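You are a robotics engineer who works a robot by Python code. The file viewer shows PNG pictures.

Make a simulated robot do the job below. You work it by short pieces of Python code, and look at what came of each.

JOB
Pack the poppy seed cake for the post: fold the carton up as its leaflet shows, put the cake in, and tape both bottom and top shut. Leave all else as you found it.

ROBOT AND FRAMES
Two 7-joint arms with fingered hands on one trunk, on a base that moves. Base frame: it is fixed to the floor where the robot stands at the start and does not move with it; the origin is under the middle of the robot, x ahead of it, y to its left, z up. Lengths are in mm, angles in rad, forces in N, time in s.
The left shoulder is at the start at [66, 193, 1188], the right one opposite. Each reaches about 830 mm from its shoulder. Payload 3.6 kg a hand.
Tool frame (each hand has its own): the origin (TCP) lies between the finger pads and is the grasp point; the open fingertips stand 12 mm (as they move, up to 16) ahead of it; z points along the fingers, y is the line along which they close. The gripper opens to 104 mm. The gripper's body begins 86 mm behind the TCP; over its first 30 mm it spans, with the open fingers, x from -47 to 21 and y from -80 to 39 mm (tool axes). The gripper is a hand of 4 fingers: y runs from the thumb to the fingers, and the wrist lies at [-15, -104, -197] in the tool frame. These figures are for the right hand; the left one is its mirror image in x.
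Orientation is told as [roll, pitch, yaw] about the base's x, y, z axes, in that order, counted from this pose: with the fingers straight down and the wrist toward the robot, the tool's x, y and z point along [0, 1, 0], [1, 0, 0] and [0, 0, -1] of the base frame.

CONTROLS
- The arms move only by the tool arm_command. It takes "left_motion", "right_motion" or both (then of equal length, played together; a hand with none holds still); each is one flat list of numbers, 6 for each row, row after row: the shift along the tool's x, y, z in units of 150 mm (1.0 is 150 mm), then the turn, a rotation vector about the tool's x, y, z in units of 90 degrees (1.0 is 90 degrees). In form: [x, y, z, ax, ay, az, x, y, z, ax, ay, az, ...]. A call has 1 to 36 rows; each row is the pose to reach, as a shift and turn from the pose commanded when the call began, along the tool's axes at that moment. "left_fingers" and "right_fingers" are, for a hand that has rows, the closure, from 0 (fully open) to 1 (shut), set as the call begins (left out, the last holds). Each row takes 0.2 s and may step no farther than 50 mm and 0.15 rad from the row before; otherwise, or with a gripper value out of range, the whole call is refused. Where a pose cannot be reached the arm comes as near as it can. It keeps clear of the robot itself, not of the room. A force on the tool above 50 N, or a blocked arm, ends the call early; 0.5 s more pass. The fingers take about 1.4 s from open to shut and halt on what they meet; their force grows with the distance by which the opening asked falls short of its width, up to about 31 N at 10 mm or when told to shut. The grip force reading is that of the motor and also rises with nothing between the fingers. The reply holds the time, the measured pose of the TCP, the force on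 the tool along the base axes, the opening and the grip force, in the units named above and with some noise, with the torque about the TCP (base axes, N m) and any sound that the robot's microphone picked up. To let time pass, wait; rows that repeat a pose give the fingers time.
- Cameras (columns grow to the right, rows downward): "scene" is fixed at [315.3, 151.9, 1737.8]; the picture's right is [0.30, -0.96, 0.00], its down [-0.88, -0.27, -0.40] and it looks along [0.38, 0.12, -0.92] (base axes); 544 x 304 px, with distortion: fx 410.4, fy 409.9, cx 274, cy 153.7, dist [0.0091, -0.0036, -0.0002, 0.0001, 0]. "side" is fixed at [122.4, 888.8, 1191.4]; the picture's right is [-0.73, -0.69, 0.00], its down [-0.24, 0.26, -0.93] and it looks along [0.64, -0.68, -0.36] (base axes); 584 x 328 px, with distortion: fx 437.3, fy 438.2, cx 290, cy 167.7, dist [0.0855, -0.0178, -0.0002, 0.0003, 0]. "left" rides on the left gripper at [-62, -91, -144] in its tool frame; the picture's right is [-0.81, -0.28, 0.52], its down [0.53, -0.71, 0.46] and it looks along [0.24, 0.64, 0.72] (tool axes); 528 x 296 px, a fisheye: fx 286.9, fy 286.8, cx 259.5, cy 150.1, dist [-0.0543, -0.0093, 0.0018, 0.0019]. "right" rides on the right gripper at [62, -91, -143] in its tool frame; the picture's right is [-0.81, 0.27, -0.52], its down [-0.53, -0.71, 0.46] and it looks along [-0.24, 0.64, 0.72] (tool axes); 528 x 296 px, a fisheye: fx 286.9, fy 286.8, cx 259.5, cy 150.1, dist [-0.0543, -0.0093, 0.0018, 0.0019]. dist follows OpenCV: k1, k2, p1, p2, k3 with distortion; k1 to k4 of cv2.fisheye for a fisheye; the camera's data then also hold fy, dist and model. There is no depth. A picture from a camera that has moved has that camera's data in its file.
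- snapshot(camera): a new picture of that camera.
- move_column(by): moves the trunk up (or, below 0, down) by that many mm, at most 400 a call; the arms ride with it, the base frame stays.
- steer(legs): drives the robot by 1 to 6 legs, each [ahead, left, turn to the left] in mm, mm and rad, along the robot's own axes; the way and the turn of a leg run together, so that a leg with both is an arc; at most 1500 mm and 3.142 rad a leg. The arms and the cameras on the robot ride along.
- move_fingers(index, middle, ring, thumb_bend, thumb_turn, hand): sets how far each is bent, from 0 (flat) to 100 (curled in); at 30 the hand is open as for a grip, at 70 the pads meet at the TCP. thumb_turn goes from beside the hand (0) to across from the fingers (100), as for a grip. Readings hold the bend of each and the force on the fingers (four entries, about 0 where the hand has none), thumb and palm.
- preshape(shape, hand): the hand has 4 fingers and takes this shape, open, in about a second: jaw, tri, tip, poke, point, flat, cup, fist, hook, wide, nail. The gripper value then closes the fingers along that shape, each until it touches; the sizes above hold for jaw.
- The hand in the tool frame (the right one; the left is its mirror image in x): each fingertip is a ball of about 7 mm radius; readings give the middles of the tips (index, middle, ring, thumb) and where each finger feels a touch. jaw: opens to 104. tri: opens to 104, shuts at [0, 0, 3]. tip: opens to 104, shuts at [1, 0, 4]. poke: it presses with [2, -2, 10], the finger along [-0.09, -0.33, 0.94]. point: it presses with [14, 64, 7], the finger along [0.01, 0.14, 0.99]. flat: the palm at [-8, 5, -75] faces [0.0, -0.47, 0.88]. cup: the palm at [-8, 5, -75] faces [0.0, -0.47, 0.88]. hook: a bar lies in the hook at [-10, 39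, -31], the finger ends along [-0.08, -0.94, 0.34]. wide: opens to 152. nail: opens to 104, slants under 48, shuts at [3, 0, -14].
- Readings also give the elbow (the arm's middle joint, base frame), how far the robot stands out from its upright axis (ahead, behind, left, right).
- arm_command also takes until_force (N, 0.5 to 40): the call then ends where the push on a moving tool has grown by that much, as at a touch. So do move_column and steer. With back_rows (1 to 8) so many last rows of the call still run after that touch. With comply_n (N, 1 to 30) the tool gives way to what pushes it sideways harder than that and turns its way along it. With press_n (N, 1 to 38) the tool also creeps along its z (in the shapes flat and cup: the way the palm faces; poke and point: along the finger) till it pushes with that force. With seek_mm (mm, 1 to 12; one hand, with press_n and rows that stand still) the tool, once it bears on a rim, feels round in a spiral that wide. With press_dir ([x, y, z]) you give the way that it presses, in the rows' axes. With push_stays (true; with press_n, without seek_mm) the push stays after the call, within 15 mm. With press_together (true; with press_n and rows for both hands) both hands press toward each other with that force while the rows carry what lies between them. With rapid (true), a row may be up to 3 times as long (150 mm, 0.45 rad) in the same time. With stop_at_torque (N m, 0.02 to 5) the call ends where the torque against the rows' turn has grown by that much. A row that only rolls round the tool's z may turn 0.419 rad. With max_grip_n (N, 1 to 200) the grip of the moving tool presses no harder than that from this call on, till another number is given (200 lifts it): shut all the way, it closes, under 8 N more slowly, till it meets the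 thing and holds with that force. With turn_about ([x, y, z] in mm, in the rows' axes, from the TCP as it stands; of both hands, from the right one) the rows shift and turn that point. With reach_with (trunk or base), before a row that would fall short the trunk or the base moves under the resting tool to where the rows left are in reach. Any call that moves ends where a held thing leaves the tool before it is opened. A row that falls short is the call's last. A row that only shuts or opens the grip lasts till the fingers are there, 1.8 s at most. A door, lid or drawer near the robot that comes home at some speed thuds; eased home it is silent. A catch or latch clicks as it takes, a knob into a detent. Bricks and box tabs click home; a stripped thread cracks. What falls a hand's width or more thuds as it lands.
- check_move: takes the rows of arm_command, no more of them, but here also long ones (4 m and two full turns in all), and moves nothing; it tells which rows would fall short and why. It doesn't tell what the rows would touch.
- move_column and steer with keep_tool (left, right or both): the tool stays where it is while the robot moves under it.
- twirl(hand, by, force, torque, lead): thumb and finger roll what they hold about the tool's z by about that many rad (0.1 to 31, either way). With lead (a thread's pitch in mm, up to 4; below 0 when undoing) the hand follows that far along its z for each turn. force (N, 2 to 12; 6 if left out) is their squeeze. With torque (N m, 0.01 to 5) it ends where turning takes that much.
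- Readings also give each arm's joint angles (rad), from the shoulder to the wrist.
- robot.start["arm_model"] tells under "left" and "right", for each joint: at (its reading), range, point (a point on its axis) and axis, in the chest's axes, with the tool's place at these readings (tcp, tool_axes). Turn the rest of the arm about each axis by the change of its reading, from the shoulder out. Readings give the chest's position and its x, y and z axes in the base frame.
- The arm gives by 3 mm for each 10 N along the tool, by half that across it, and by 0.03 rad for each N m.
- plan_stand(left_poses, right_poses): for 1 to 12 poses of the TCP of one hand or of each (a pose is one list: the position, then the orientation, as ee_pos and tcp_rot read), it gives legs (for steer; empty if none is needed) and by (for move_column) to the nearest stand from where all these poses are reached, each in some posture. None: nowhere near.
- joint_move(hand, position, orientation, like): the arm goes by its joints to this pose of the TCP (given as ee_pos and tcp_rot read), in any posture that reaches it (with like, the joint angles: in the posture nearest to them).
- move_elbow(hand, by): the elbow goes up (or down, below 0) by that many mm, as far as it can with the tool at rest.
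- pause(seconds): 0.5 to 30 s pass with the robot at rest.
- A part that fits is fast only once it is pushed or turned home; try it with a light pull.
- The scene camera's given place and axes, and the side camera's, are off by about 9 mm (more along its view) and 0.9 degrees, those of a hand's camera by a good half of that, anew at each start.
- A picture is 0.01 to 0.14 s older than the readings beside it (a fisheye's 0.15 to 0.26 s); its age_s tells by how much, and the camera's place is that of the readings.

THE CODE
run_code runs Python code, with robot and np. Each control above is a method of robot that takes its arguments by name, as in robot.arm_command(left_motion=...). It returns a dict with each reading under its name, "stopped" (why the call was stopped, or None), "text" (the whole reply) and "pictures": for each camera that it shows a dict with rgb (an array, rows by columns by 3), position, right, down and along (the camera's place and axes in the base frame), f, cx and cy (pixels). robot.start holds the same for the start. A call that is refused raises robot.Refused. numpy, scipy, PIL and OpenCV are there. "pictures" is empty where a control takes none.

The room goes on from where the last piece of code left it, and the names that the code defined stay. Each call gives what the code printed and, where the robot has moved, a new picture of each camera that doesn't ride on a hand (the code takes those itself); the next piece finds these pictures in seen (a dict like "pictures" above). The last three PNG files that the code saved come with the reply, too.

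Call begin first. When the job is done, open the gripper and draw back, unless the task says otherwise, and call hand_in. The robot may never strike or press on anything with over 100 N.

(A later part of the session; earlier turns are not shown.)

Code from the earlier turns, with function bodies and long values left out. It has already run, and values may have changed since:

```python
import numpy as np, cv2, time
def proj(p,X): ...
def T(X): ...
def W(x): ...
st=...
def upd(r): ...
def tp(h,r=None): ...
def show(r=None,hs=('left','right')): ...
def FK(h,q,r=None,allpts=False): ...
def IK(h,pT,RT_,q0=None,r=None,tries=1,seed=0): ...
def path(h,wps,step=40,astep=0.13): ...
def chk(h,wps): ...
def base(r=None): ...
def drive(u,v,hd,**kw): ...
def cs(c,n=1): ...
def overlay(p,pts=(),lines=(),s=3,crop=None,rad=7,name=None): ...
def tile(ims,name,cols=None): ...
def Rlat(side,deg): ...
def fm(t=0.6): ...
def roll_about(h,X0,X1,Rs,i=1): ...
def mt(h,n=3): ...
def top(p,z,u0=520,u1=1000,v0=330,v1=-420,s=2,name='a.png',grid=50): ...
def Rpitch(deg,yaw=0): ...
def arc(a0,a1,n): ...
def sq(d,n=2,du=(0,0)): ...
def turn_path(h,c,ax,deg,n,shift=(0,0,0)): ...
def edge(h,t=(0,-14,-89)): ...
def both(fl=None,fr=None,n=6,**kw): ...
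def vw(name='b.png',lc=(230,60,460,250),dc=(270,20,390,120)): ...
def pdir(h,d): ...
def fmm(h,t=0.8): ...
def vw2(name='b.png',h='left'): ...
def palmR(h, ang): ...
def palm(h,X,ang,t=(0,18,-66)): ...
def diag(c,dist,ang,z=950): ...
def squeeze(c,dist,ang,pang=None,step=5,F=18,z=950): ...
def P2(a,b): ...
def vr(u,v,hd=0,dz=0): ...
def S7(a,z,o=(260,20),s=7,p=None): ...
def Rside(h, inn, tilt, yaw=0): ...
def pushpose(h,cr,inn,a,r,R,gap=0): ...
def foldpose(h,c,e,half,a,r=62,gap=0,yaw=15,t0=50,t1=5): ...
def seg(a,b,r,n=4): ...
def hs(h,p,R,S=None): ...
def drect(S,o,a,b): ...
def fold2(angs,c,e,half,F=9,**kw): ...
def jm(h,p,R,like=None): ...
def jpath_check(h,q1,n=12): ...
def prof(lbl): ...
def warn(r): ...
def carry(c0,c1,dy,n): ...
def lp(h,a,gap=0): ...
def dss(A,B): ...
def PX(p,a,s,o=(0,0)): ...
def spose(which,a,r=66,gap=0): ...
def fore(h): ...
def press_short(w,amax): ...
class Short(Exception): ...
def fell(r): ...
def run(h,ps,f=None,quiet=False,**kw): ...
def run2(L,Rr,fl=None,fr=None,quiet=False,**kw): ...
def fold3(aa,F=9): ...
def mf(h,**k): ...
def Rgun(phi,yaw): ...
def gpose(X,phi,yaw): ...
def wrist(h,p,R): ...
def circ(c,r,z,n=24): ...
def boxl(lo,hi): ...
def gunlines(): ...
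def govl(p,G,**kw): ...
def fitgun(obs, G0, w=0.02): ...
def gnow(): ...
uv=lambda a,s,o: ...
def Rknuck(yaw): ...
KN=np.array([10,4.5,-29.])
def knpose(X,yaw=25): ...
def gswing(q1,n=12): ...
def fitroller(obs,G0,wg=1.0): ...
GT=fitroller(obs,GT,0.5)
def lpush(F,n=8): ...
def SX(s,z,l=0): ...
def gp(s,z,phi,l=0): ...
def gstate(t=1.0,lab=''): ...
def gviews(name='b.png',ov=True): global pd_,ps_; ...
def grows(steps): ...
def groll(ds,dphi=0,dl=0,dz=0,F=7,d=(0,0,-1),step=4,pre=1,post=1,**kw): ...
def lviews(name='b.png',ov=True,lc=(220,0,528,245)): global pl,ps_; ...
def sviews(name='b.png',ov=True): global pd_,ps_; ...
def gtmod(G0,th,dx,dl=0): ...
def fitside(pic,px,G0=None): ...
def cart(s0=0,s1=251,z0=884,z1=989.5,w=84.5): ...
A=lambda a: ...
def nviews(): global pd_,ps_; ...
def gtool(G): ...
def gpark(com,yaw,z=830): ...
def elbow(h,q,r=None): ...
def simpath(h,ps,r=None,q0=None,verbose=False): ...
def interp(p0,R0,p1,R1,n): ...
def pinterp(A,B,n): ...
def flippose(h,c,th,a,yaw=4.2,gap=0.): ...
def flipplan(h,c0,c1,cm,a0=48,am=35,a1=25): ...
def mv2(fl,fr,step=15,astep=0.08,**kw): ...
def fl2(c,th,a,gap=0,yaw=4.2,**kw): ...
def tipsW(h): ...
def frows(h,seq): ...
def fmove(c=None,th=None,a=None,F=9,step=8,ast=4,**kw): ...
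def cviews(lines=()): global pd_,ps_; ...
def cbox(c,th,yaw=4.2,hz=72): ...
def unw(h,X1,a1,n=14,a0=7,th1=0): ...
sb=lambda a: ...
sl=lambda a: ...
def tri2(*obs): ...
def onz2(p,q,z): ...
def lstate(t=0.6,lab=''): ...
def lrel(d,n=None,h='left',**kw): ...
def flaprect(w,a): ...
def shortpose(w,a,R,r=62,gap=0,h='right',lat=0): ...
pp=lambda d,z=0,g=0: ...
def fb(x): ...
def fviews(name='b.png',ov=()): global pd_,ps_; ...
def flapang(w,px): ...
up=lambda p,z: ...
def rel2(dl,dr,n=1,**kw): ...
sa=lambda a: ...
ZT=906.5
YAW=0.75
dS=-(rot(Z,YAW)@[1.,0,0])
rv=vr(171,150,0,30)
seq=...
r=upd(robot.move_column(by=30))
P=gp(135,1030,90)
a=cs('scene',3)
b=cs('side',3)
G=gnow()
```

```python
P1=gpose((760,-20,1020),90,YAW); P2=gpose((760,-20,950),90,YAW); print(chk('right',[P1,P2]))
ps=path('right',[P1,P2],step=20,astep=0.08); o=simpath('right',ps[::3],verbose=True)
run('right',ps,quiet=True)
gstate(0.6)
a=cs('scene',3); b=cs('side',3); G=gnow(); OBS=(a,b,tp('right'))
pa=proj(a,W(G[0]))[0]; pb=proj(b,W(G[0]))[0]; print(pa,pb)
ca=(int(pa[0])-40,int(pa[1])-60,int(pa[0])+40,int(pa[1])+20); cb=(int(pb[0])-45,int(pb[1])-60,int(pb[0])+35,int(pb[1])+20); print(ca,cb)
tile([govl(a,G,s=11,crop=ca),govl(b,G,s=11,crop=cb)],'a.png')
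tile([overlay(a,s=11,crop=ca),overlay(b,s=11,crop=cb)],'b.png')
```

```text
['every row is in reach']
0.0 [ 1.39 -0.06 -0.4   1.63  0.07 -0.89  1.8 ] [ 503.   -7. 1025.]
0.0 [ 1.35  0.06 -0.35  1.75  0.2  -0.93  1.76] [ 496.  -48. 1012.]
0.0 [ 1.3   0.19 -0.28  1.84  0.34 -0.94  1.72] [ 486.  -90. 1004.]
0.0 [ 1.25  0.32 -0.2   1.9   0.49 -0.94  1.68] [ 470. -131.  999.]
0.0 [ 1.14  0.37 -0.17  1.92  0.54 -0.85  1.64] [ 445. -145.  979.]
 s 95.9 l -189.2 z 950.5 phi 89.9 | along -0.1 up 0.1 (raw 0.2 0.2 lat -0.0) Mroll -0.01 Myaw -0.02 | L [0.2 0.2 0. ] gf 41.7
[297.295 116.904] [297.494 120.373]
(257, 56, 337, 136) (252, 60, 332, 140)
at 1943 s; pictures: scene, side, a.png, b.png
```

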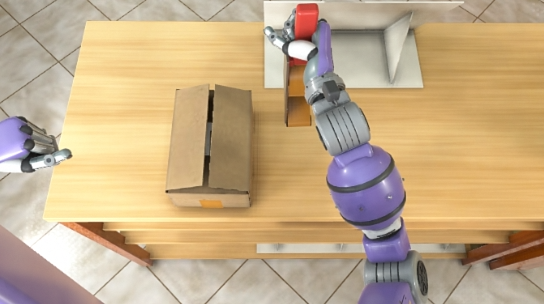

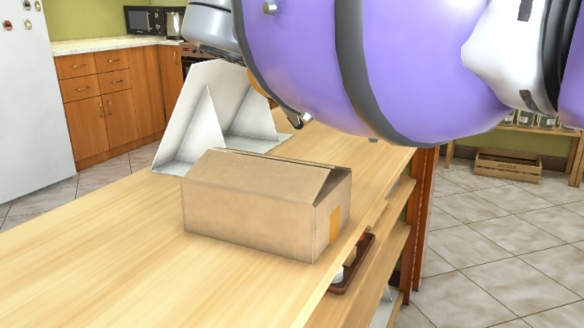

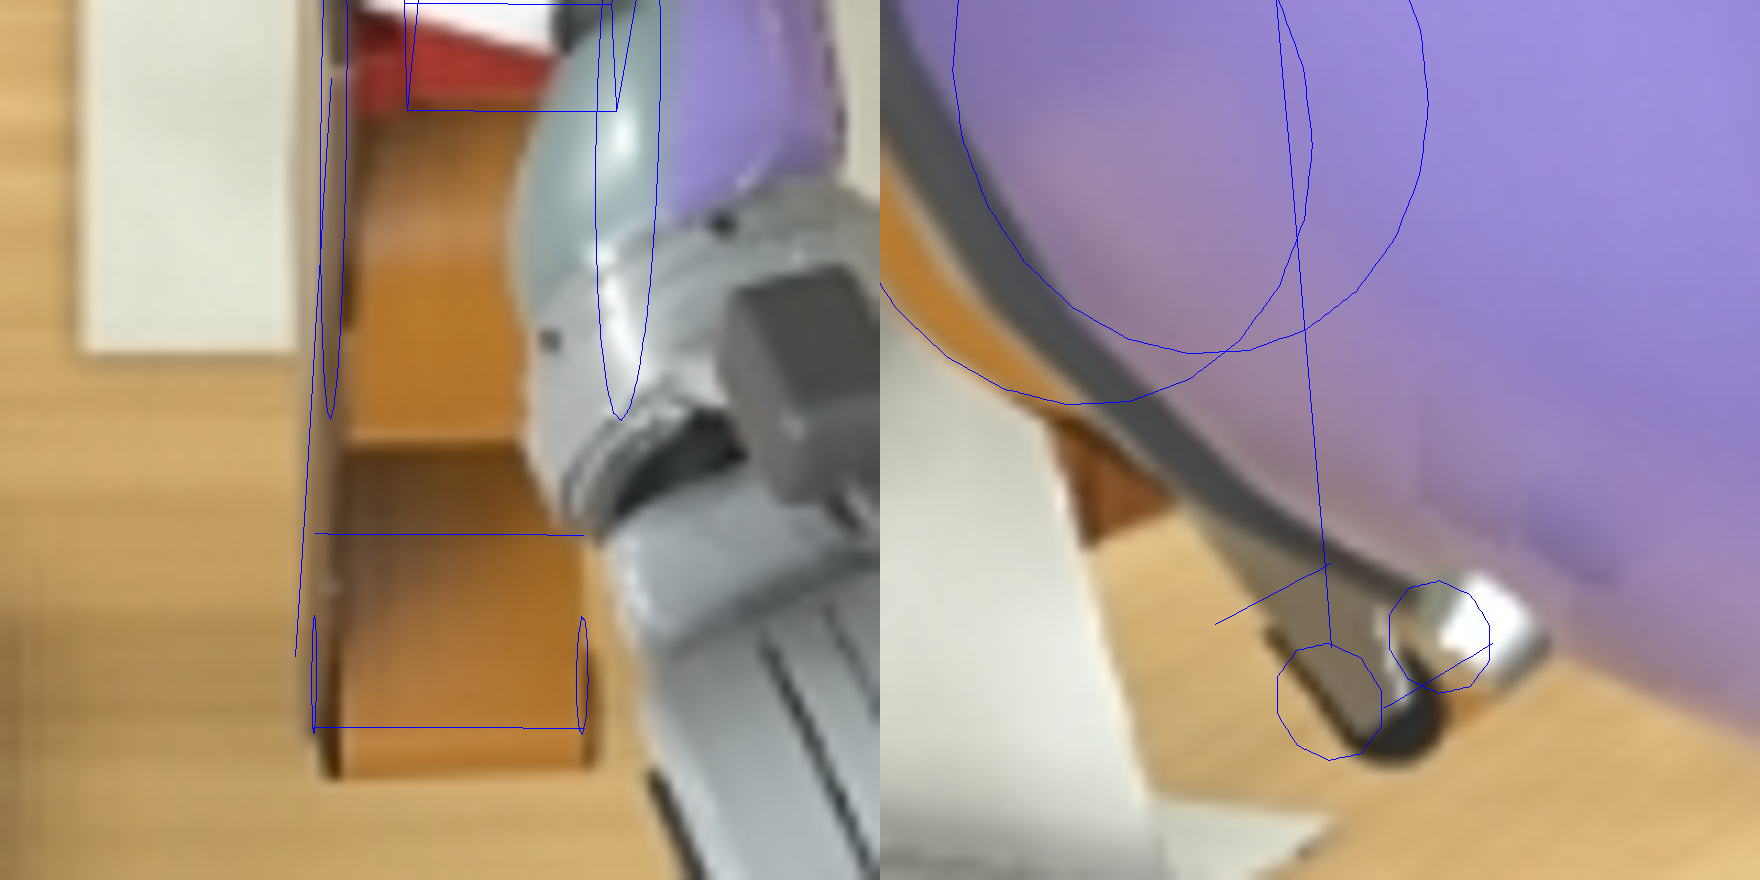

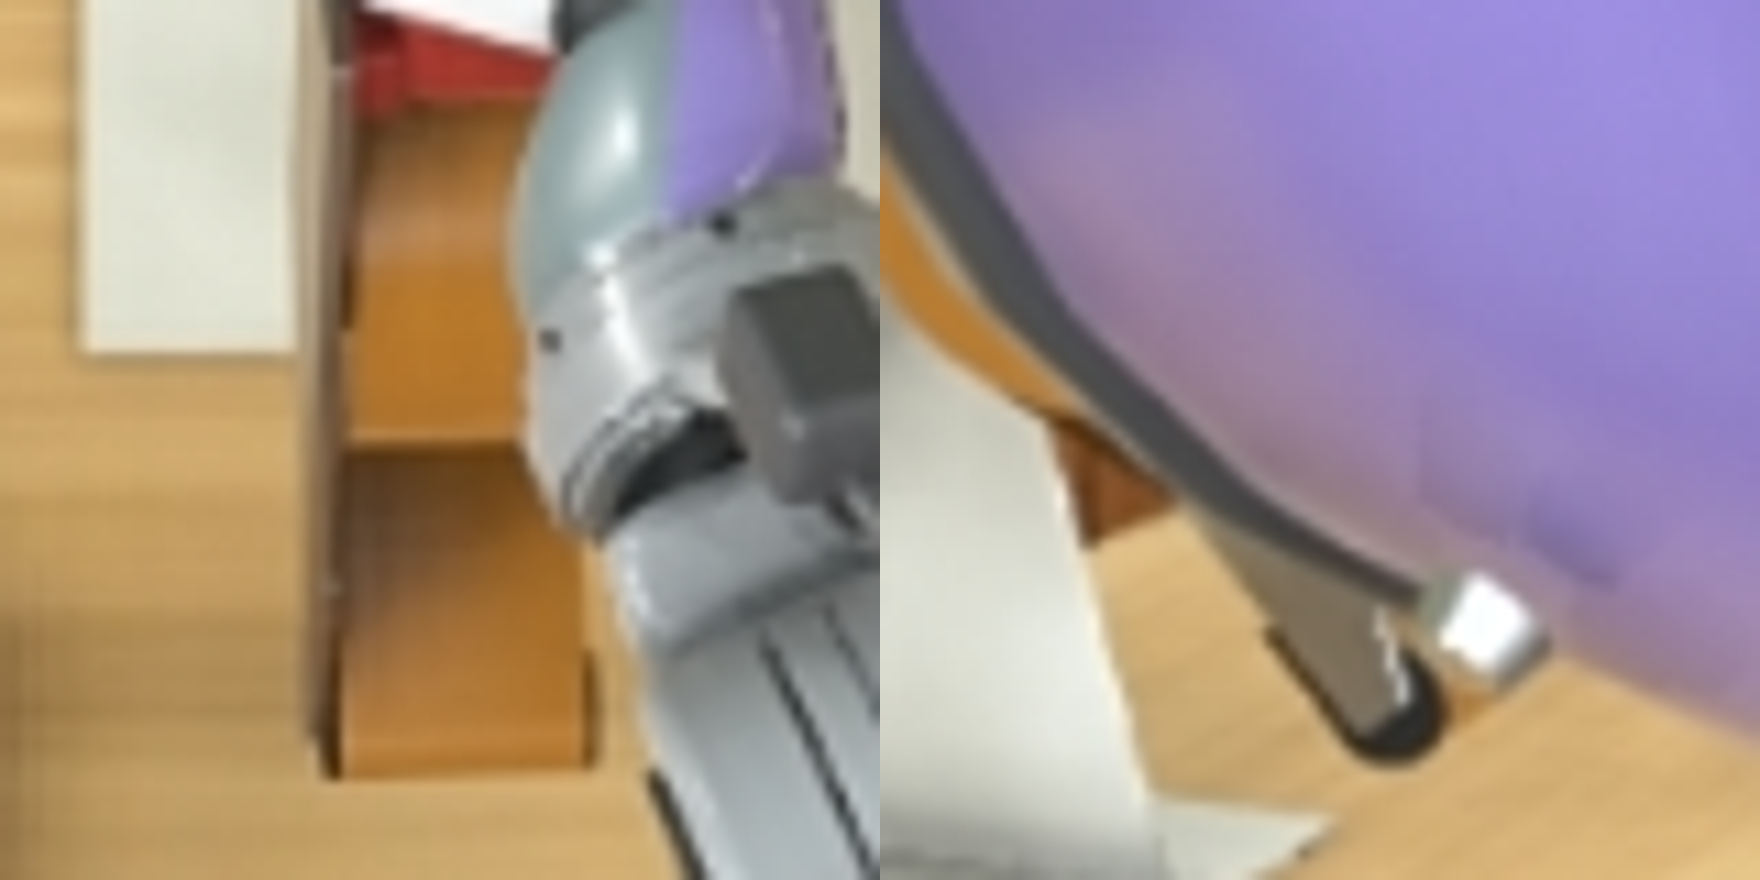

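```python
a,b,P=OBS
def px(c,x,y,s=11): return np.array([c[0]+(x+0.5)/s-0.5,c[1]+(y+0.5)/s-0.5])
G=gnow()
for g in ([0,0,26],[0,0,-26]): print(proj(a,W(G[0]+G[1]@g)),proj(b,W(G[0]+G[1]@g)))
print(px(ca,314,675),px(ca,582,675),px(cb,449,701))
obs=[(a,P,(0,0,26),proj(a,W(G[0]+G[1]@[0,0,26]))[0]+np.array([12,45])/11),
     (a,P,(0,0,-26),proj(a,W(G[0]+G[1]@[0,0,-26]))[0]+np.array([15,35])/11),
     (b,P,(0,0,26),proj(b,W(G[0]+G[1]@[0,0,26]))[0]+np.array([62,11])/11)]
GTn=fitroller(obs,GT,1.0)
GTold=GT; GT=GTn; G=gnow(); print(G)
tile([govl(a,G,s=5,crop=(230,0,380,170)),govl(b,G,s=11,crop=cb)],'a.png')
```

```text
[[285.108 116.856]] [[292.361 123.376]]
[[309.474 116.952]] [[302.395 117.504]]
[285.091 116.909] [309.455 116.909] [292.364 123.273]
res [ 0.3  0.8 -0.2  0.1 -0.9 -1.6] change [-1.1 -0.3 -0. ] [ 3.2 -0.2  2.5] [-228.8  -36.8  -97.5]
(array([751.974, -22.003, 950.733]), array([[ 0.041,  0.997, -0.065],
       [ 0.008,  0.065,  0.998],
       [ 0.999, -0.042, -0.006]]))
at 1943 s; pictures: a.png
```

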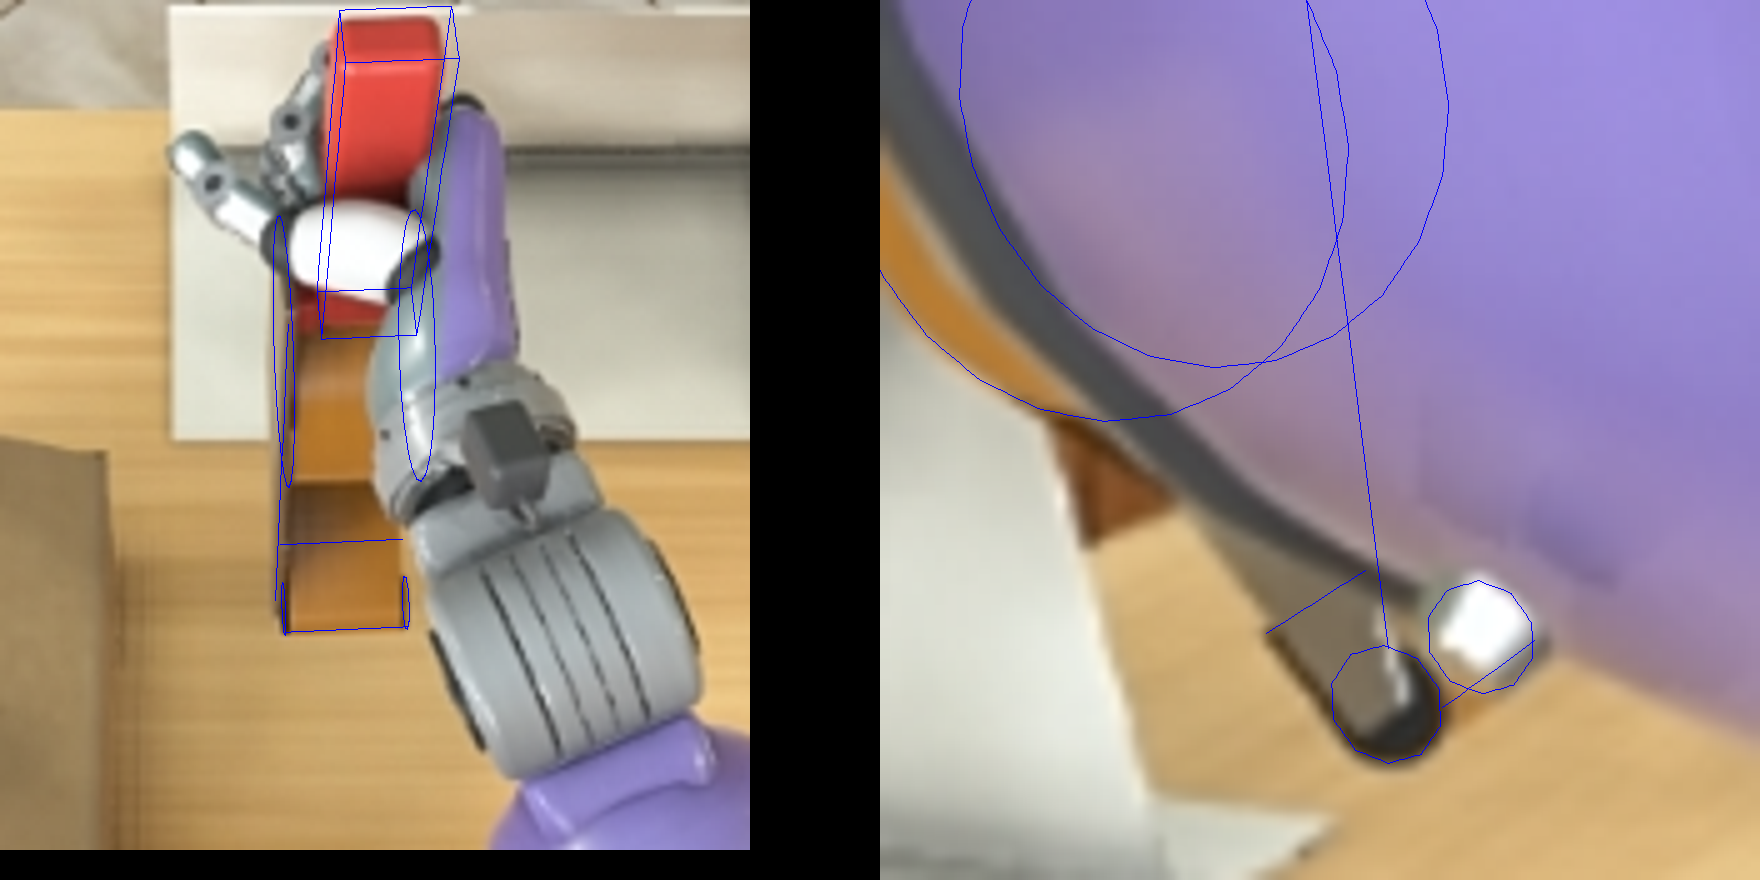

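```python
P1=gpose((760,-20,1010),90,YAW); P2=gp(40,1010,90); P3=gp(-25,1000,90); print(chk('right',[P1,P2,P3]))
ps=path('right',[P1,P2,P3],step=20,astep=0.08); o=simpath('right',ps[::3],verbose=True)
run('right',ps,quiet=True)
gstate(0.6)
print(KN, st.r['left_shape'], st.r['left_bend'], st.r['left_fingertips'])
L1=knpose(SX(110,ZT+110,130),35); L2=knpose(SX(110,ZT+55,0),35); print(chk('left',[L1,L2]))
psl=path('left',[L1,L2],step=20,astep=0.1); o=simpath('left',psl[::3]+[psl[-1]],verbose=True)
for p,R in psl[::3]: print(p.round(), (p+R@np.array(KN)).round(), (p+R@np.array([15,-104,-197])).round())
print(fore('right').round())
```

```text
['every row is in reach']
0.0 [ 1.13  0.5  -0.31  1.92  0.45 -0.72  1.84] [ 432. -179.  987.]
0.0 [ 1.23  0.47 -0.29  1.93  0.41 -0.82  1.87] [ 453. -171. 1004.]
0.0 [ 1.28  0.31 -0.37  1.85  0.25 -0.84  1.89] [ 476. -122. 1004.]
0.0 [ 1.33  0.15 -0.43  1.74  0.1  -0.83  1.92] [ 491.  -73. 1009.]
0.0 [ 1.38  0.   -0.47  1.59 -0.04 -0.79  1.95] [ 501.  -25. 1021.]
0.0 [ 1.46 -0.06 -0.47  1.35 -0.08 -0.65  1.97] [ 512.   -5. 1044.]
 s -23.0 l 1.1 z 1001.2 phi 90.0 | along -0.1 up 0.0 (raw 0.2 0.1 lat 0.0) Mroll -0.02 Myaw 0.01 | L [ 0.  -0.1  0.1] gf 42.1
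[ 10.    4.5 -29. ] hook [100.0, 100.0, 100.0, 82.0, 13.0] [[-7.9, -2.0, -64.7], [10.2, -2.0, -67.7], [28.0, -5.6, -75.9], [-38.9, 53.1, -42.6]]
['every row is in reach']
0.0 [ 1.23  1.52 -0.75  2.03  2.63 -0.68 -1.15] [ 274.  657. 1177.]
0.0 [ 1.37  1.33 -0.88  1.97  2.26 -0.65 -0.87] [ 320.  644. 1144.]
0.0 [ 1.47  1.17 -1.01  1.88  1.98 -0.64 -0.66] [ 365.  624. 1125.]
0.0 [ 1.55  1.01 -1.12  1.75  1.76 -0.64 -0.5 ] [ 407.  596. 1111.]
0.0 [ 1.55  0.91 -1.18  1.76  1.56 -0.58 -0.32] [ 428.  576. 1098.]
0.0 [ 1.53  0.79 -1.21  1.75  1.35 -0.56 -0.14] [ 449.  548. 1081.]
0.0 [ 1.5   0.7  -1.22  1.72  1.21 -0.56 -0.04] [ 461.  527. 1068.]
[ 618.  358. 1093.] [ 621.  375. 1119.] [ 542.  546. 1187.]
[ 659.  334. 1058.] [ 662.  350. 1085.] [ 577.  512. 1167.]
[ 699.  311. 1023.] [ 702.  325. 1051.] [ 613.  476. 1147.]
[739. 288. 988.] [ 743.  300. 1016.] [ 651.  440. 1126.]
[740. 239. 968.] [744. 251. 996.] [ 652.  391. 1105.]
[741. 190. 947.] [744. 202. 975.] [ 652.  342. 1085.]
[[ 745.  125. 1202.   52.]
 [ 701.   95. 1177.   55.]
 [ 669.   72. 1159.   68.]
 [ 637.   49. 1141.   68.]
 [ 604.   26. 1122.   55.]
 [ 572.    3. 1104.   48.]
 [ 529.  -27. 1080.   60.]]
at 1948 s; pictures: scene, side
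```

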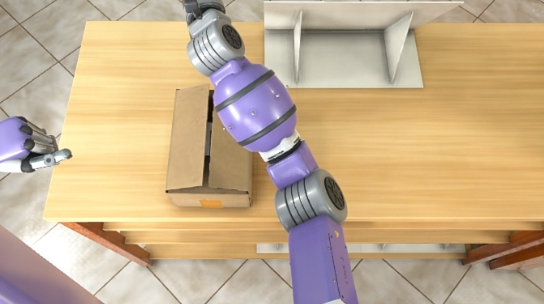

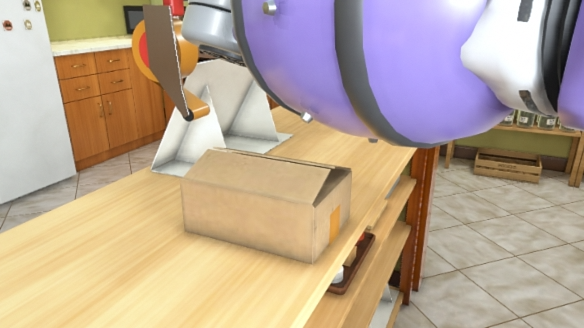

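```python
run('left',psl,quiet=True)
fviews('a.png',ov=cart(0,250,800,ZT,86))
r=run('left',path('left',[knpose(SX(110,ZT+2,0),35)],step=4),until_force=8); lstate()
print(tp('left')[0]+tp('left')[1]@np.array(KN))
fviews('b.png',ov=cart(0,250,800,ZT,86))
```

```text
left T [739.5 156.6 882.6] x [0.82 0.57 0.  ] y [ 0.52 -0.75  0.41] z [ 0.24 -0.33 -0.91] F [-0.4 -0.8  4.6] M [ 0.11 -0.    0.04] gap 0.0 gf 31.2 ff [0.0, 4.6, 0.0, 0.0, 0.0, 0.1] q [ 1.42  0.67 -1.24  1.65  1.2  -0.47 -0.12]
  > left_touch: [-, [11.4, 5.0, -31.0], -, -]
  > right_touch: [[3.9, -10.6, -50.7], [-9.1, -13.3, -50.7], [-23.9, -15.8, -54.7], -]
 [739.5 156.6 882.6] F [-0.5 -1.3  4.2] M [ 0.12 -0.01  0.02] gap 0.0 gf 31.5 [0.0, 4.5, 0.0, 0.0, 0.0, 0.1]
[743.204 168.564 910.942]
at 1956 s; pictures: scene, side, a.png, b.png
```

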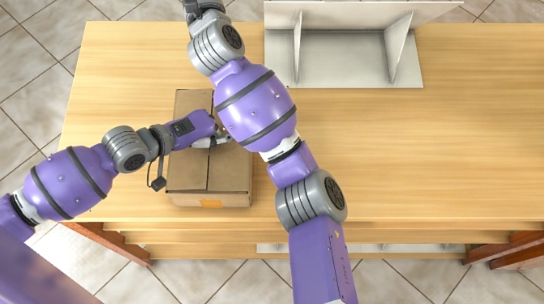

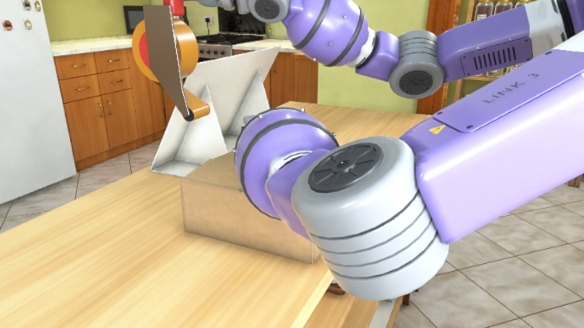

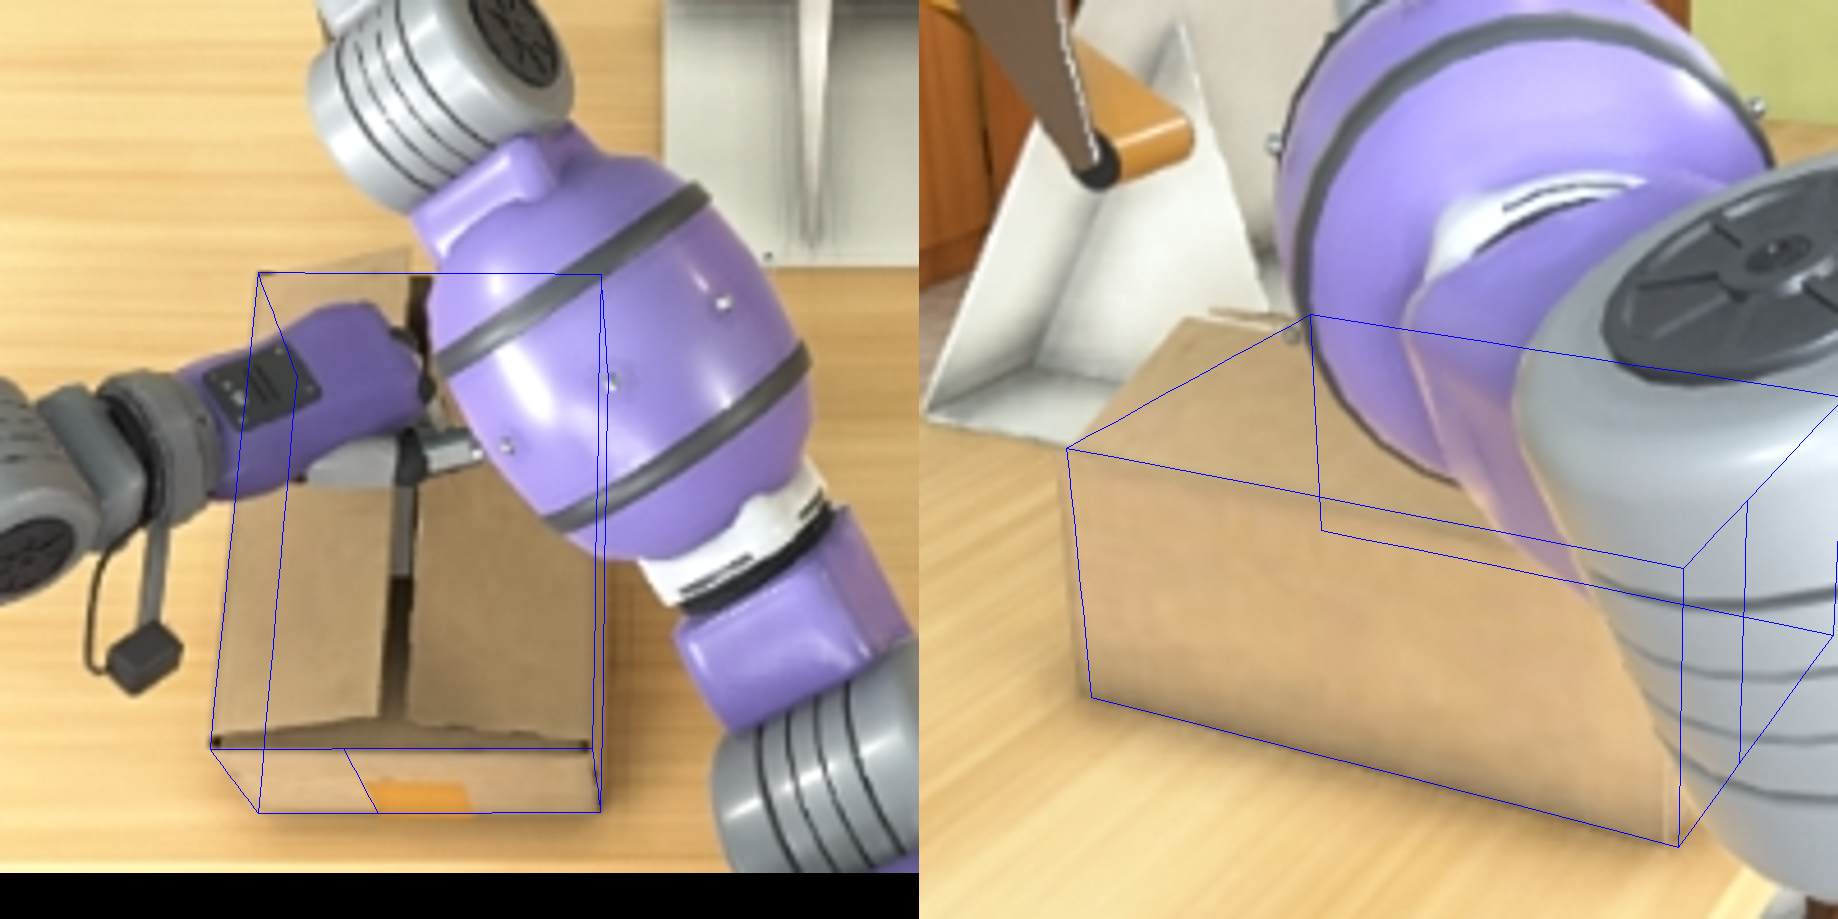

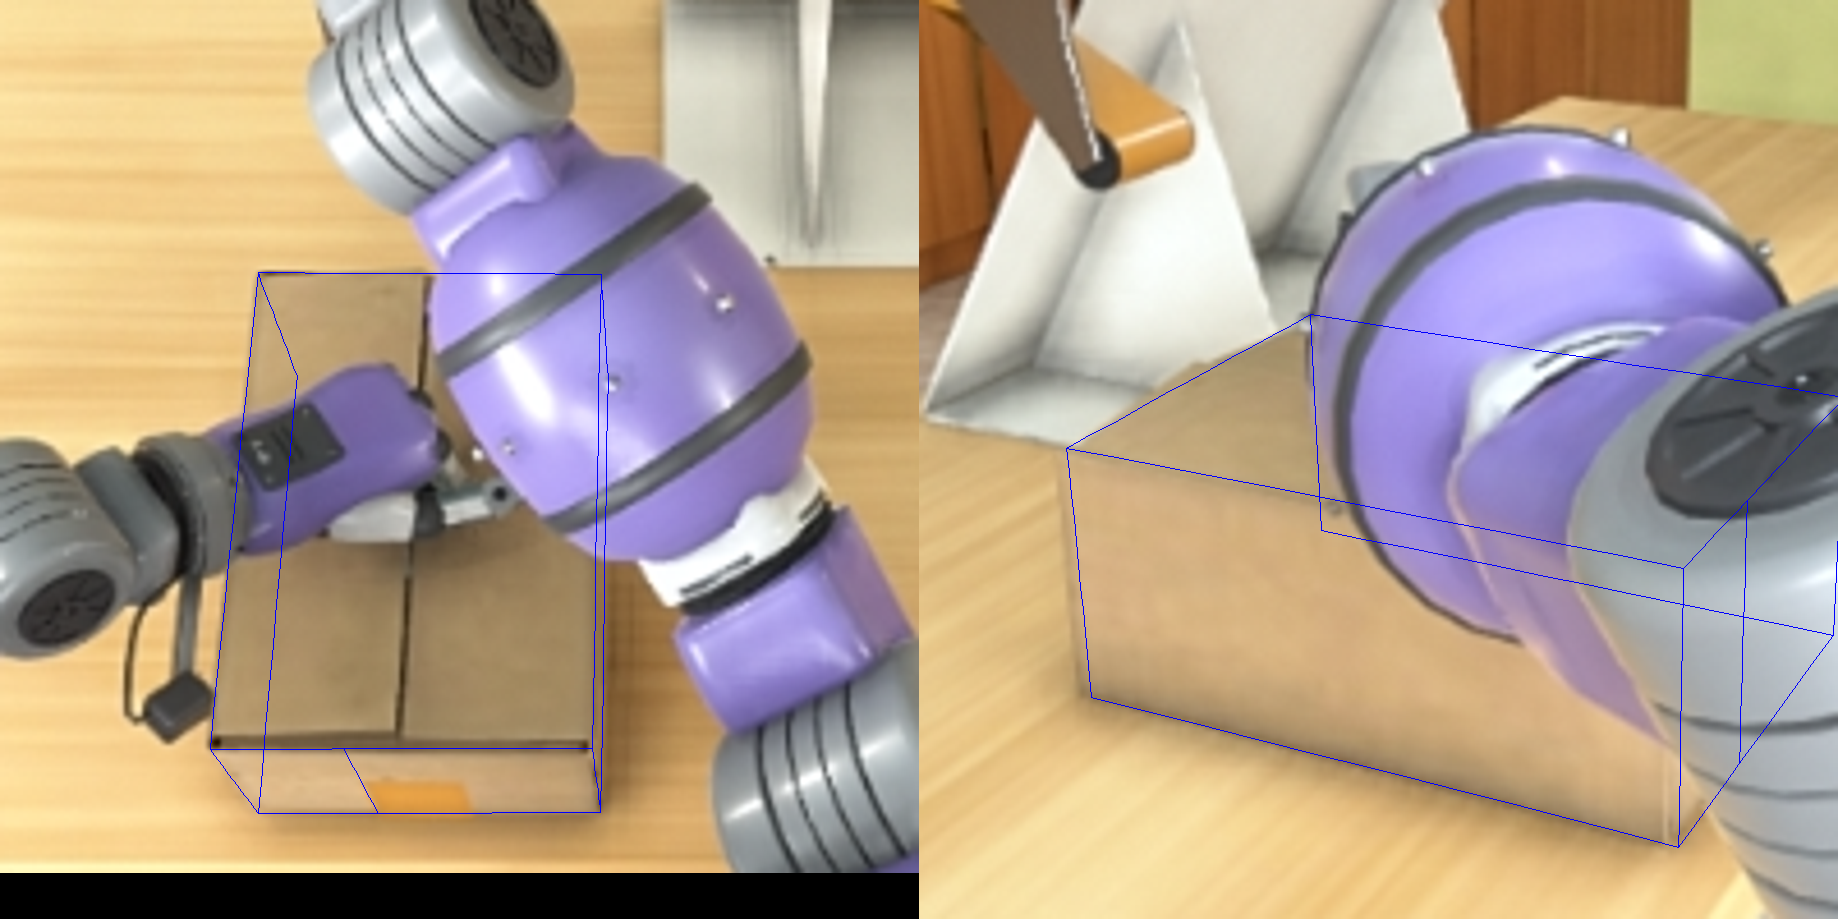

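```python
lpush(14); lstate()
print(tp('left')[0]+tp('left')[1]@np.array(KN), st.r.get('left_touch'))
fviews('b.png')
pl=cs('left',2); pr=cs('right',2); tile([overlay(pl,s=1.8),overlay(pr,s=1.8)],'a.png')
```

```text
left (array([-0.2, -1.8, 13.9]), array([ 0.18, -0.1 , -0.03]), [0.0, 14.2, 0.0, 0.1, 0.0, 0.0])
 [740.9 156.4 876.1] F [-0.6 -0.6 14. ] M [ 0.19 -0.08 -0.03] gap 0.0 gf 30.8 [0.0, 14.1, 0.0, 0.1, 0.1, 0.0]
[744.33  168.527 904.442] [None, [9.7, 7.1, -27.9], None, None]
at 1959 s; pictures: scene, side, b.png, a.png
```

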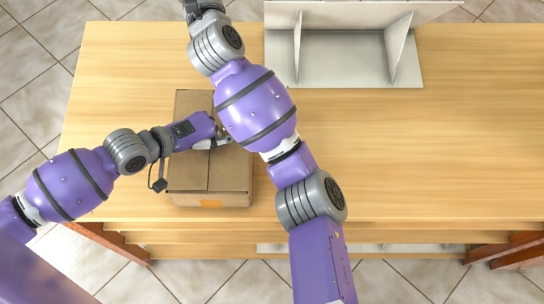

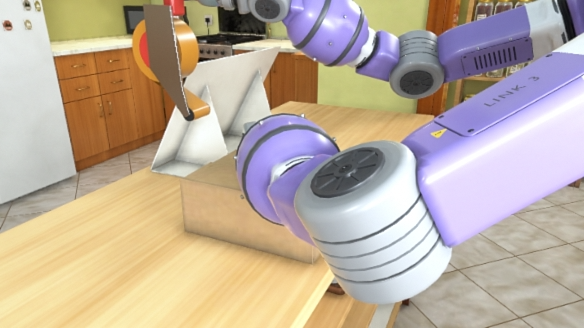

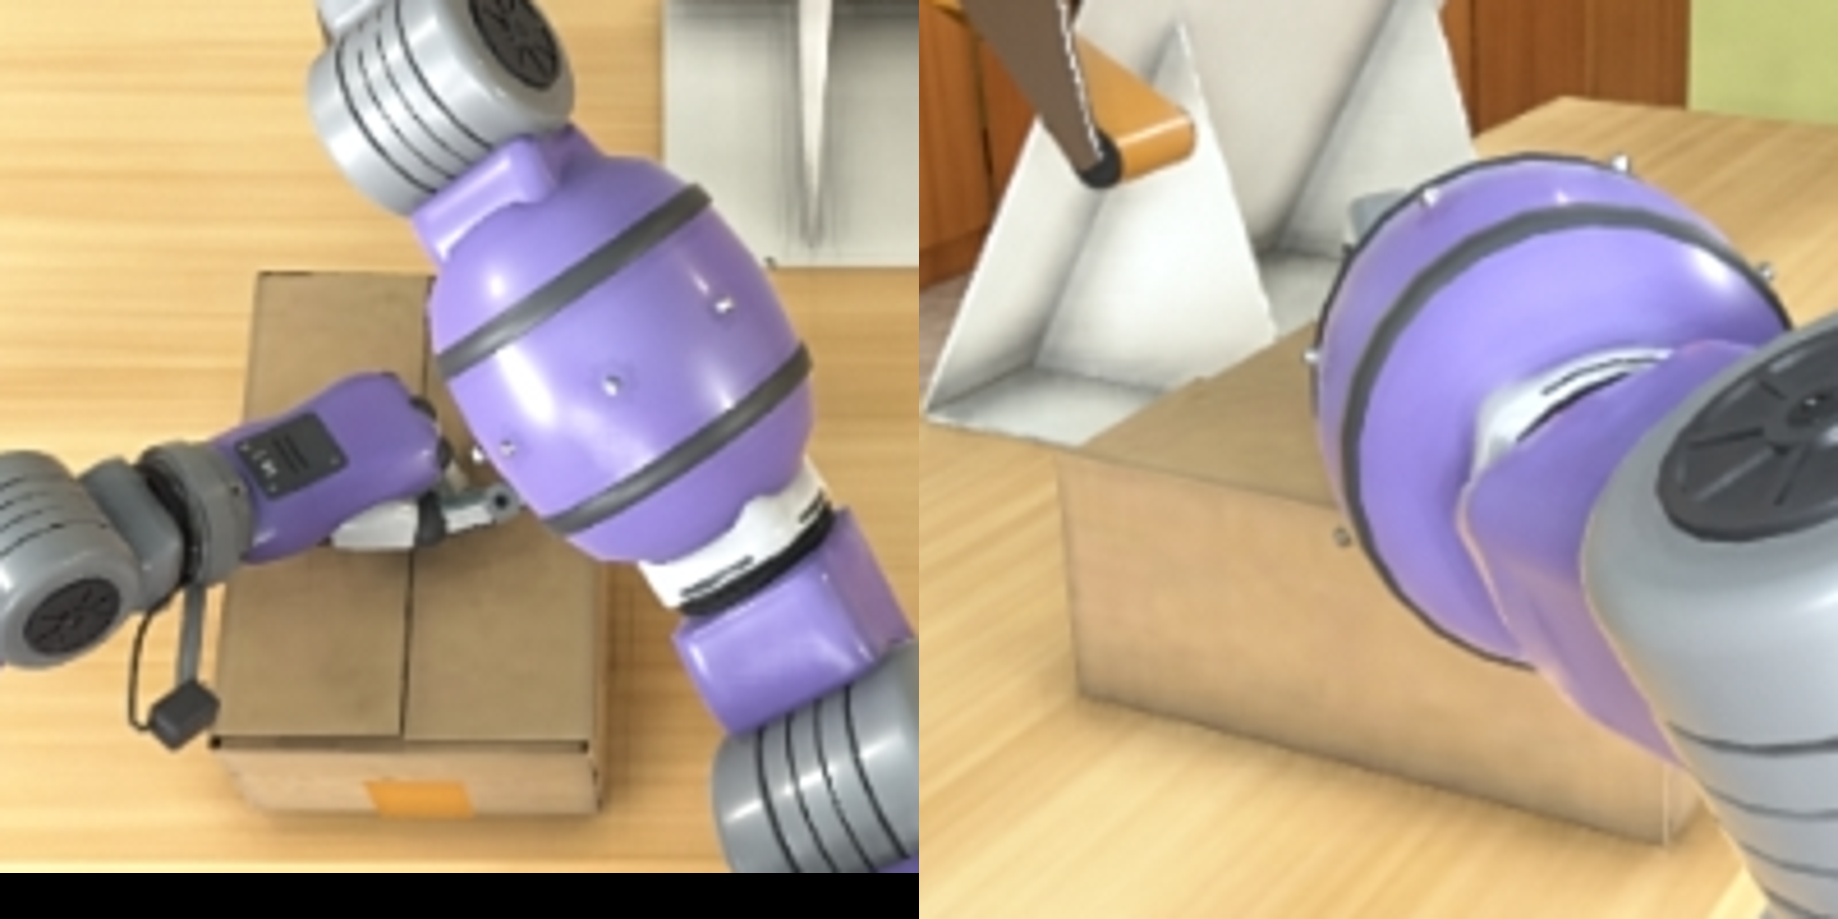

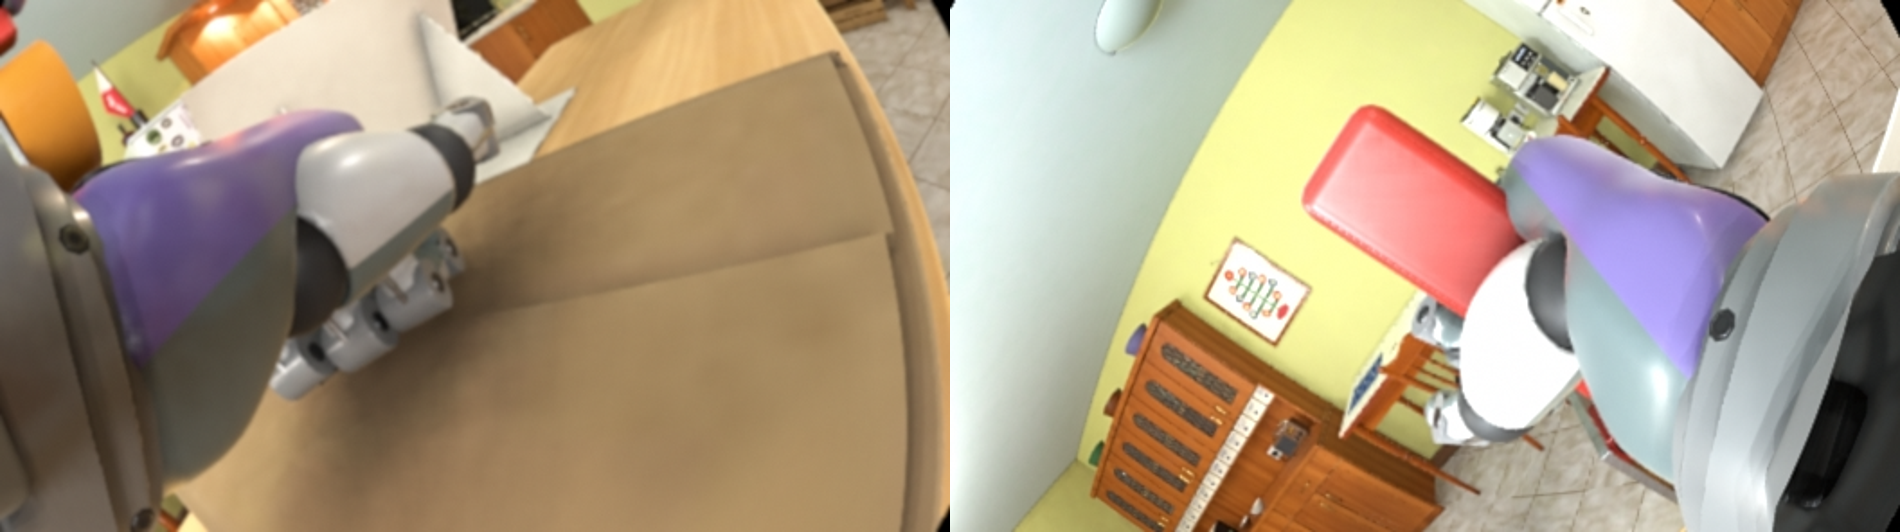

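```python
P=gp(-26,858,90); print(chk('right',[P]))
ps=path('right',[gp(-26,930,90),P],step=10,astep=0.08); o=simpath('right',ps[::4]+[ps[-1]],verbose=True)
r=run('right',ps,until_force=3)
gstate(0.8)
G=gnow(); pd_=cs('side',3); ps_=cs('scene',2)
tile([govl(pd_,G,s=6,crop=(130,90,280,240)),govl(ps_,G,s=4.5,crop=(120,20,320,220))],'b.png')
```

```text
['every row is in reach']
0.0 [ 1.58  0.02 -0.66  1.16 -0.12 -0.53  2.25] [ 527.  -27. 1074.]
0.0 [ 1.52  0.01 -0.64  1.14 -0.2  -0.47  2.28] [ 519.  -23. 1055.]
0.0 [ 1.45 -0.02 -0.6   1.1  -0.29 -0.39  2.3 ] [ 509.  -16. 1038.]
0.0 [ 1.38 -0.05 -0.55  1.06 -0.39 -0.31  2.32] [ 498.   -7. 1021.]
0.0 [ 1.33 -0.09 -0.48  1.01 -0.48 -0.23  2.32] [ 489.    3. 1010.]
right T [ 943.8  225.5 1095.7] x [-0.1  -0.01  1.  ] y [ 0.81 -0.58  0.07] z [0.57 0.82 0.06] F [-0.7  0.5 -4. ] M [ 0.26 -0.05 -0.03] gap 37.8 gf 41.3 ff [15.9, 18.9, 13.3, 0.1, 0.0, 34.6] q [ 1.36 -0.04 -0.59  1.02 -0.55 -0.27  2.51]
  > left_touch: [-, [9.7, 8.0, -28.7], -, -]
  > right_touch: [[3.9, -10.1, -50.9], [-9.3, -13.3, -51.9], [-24.1, -15.9, -55.2], -]
 s -25.5 l -2.5 z 859.1 phi 90.3 | along -0.3 up 0.1 (raw 0.2 0.2 lat 0.1) Mroll -0.02 Myaw -0.04 | L [-0.1 -0.9 13.8] gf 41.3
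at 1966 s; pictures: scene, side, b.png
```

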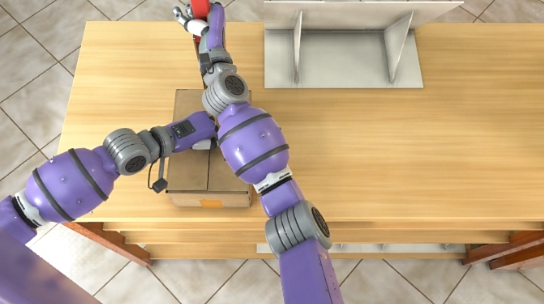

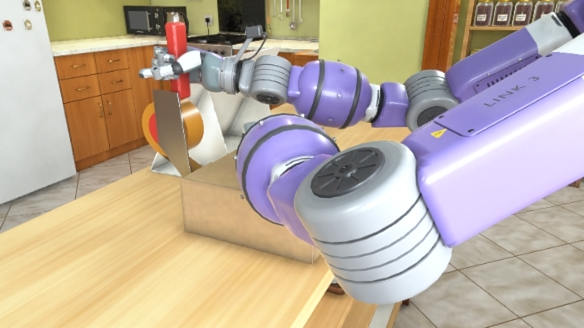

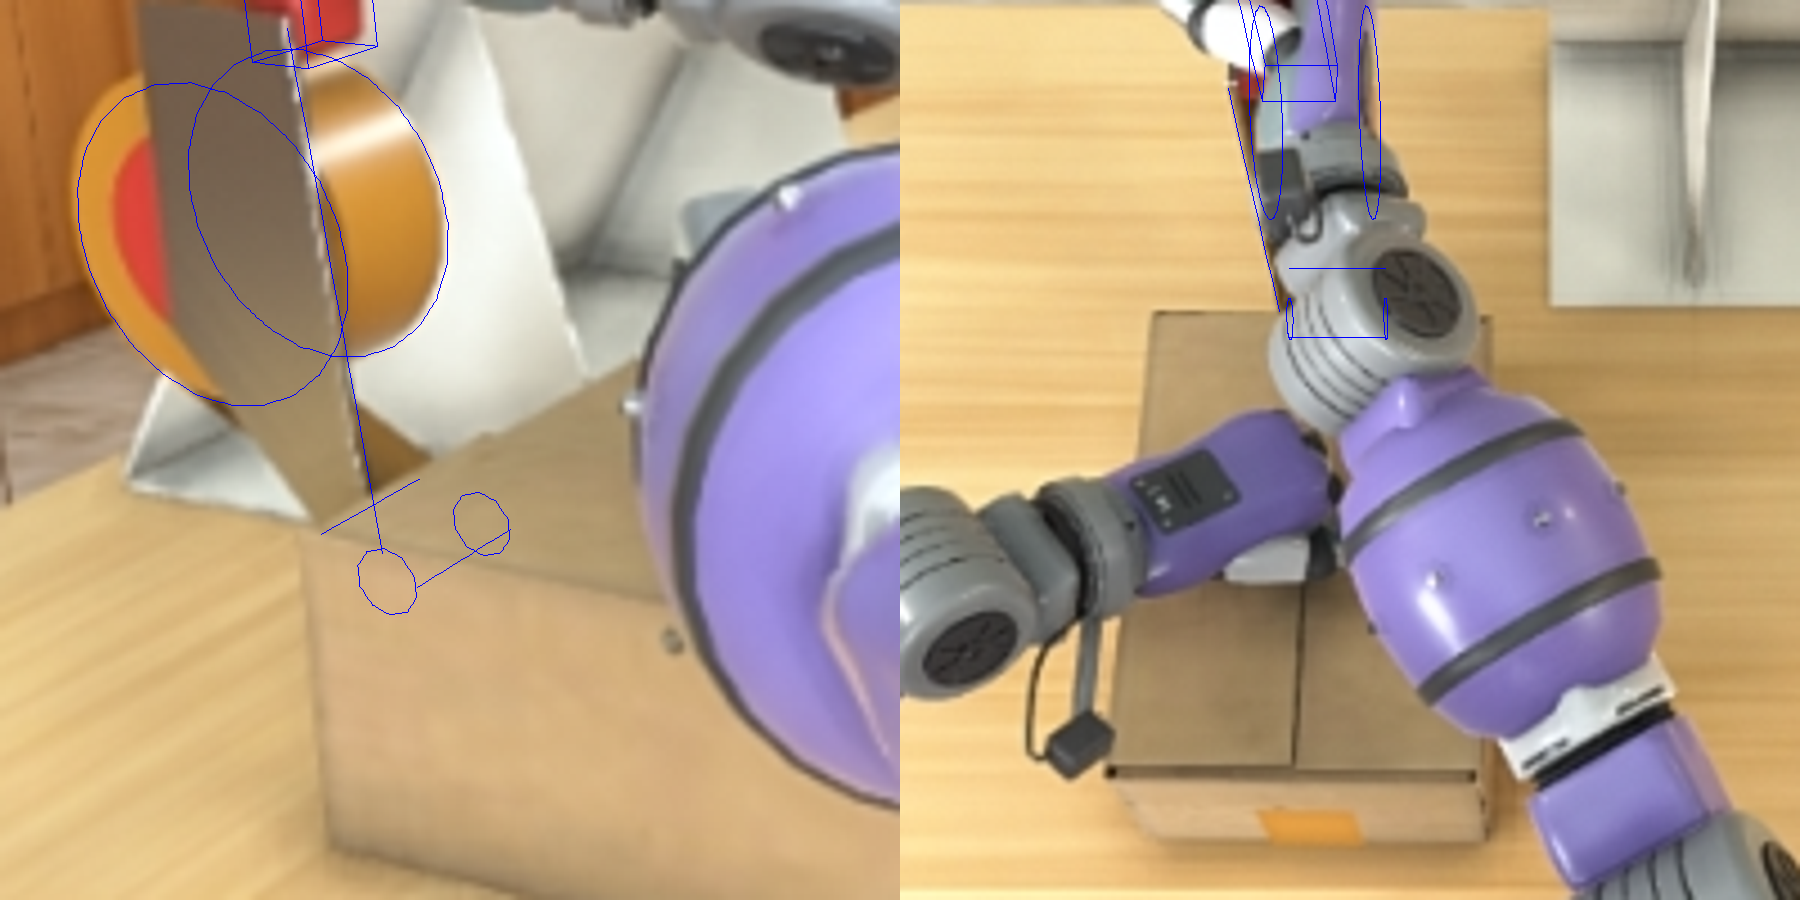

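```python
groll(6,dl=2,dz=-1,F=0,step=2); gstate(0.6)
for k in range(8):
    r=groll(2,F=0,step=1,pre=0,post=1); f=gstate(0.6)
    if f[0]<-1.0: break
print(st.r['text'][-300:])
```

```text
s -21.8 l 0.3 z 857.2 phi 90.3 | along -0.3 up 0.2 (raw 0.1 0.2 lat 0.2) Mroll -0.02 Myaw 0.03 | L [-0.2 -1.  13.7] gf 41.1
 s -18.7 l -0.3 z 858.3 phi 90.3 | along -0.4 up 0.6 (raw -0.2 0.6 lat 0.4) Mroll -0.04 Myaw -0.03 | L [-0.4 -0.7 13.8] gf 41.6
 s -17.5 l 1.0 z 856.8 phi 90.3 | along -0.4 up 0.3 (raw -0.3 0.3 lat 0.1) Mroll 0.01 Myaw -0.02 | L [-0.1 -1.2 13.4] gf 41.3
 s -15.0 l -1.0 z 857.7 phi 90.0 | along -0.8 up 0.3 (raw -0.7 0.3 lat 0.2) Mroll -0.00 Myaw -0.03 | L [-0.5 -0.9 13.3] gf 40.9
 s -13.8 l -1.1 z 857.3 phi 90.0 | along -1.1 up 0.5 (raw -0.9 0.5 lat -0.2) Mroll -0.01 Myaw -0.01 | L [-0.7 -0.9 13.7] gf 40.7
85]
right_elbow: [473.3, 131.9, 1001.8]
trunk travel left (down, up): [-421.0, 115.0]
robot x, y, heading: [115.0, 191.9, 0.296]
stands out: [777.0, 260.0, 437.0, 260.0]
chest position: [162.0, 210.2, 1197.5]
chest axes: [[0.8545, 0.2686, -0.4447], [-0.2998, 0.954, 0.0001], [0.4243, 0.1332, 0.8957]]
at 1974 s; pictures: scene, side
```

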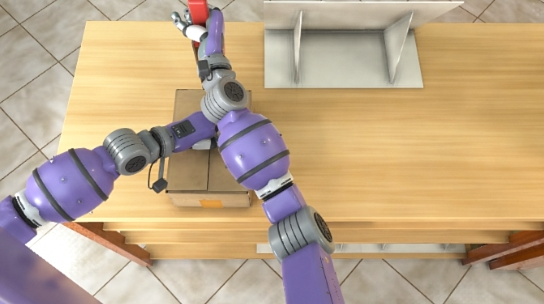

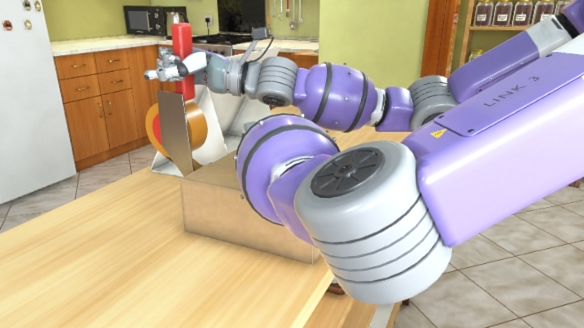

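```python
r=groll(0,F=4,d=dS,pre=3,post=2); f=gstate(0.8); print([l for l in r['text'].split('\n') if 'sound' in l or 'heard' in l or 'mic' in l])
G=gnow(); pd_=cs('side',3); ps_=cs('scene',2)
tile([govl(pd_,G,s=6,crop=(130,90,280,240)),govl(ps_,G,s=4.5,crop=(120,20,320,220))],'b.png')
```

```text
s -13.1 l -0.3 z 856.8 phi 89.8 | along -1.2 up -0.0 (raw -0.8 0.1 lat -0.1) Mroll 0.01 Myaw -0.01 | L [-0.5 -0.5 13.3] gf 39.6
[]
at 1976 s; pictures: scene, side, b.png
```

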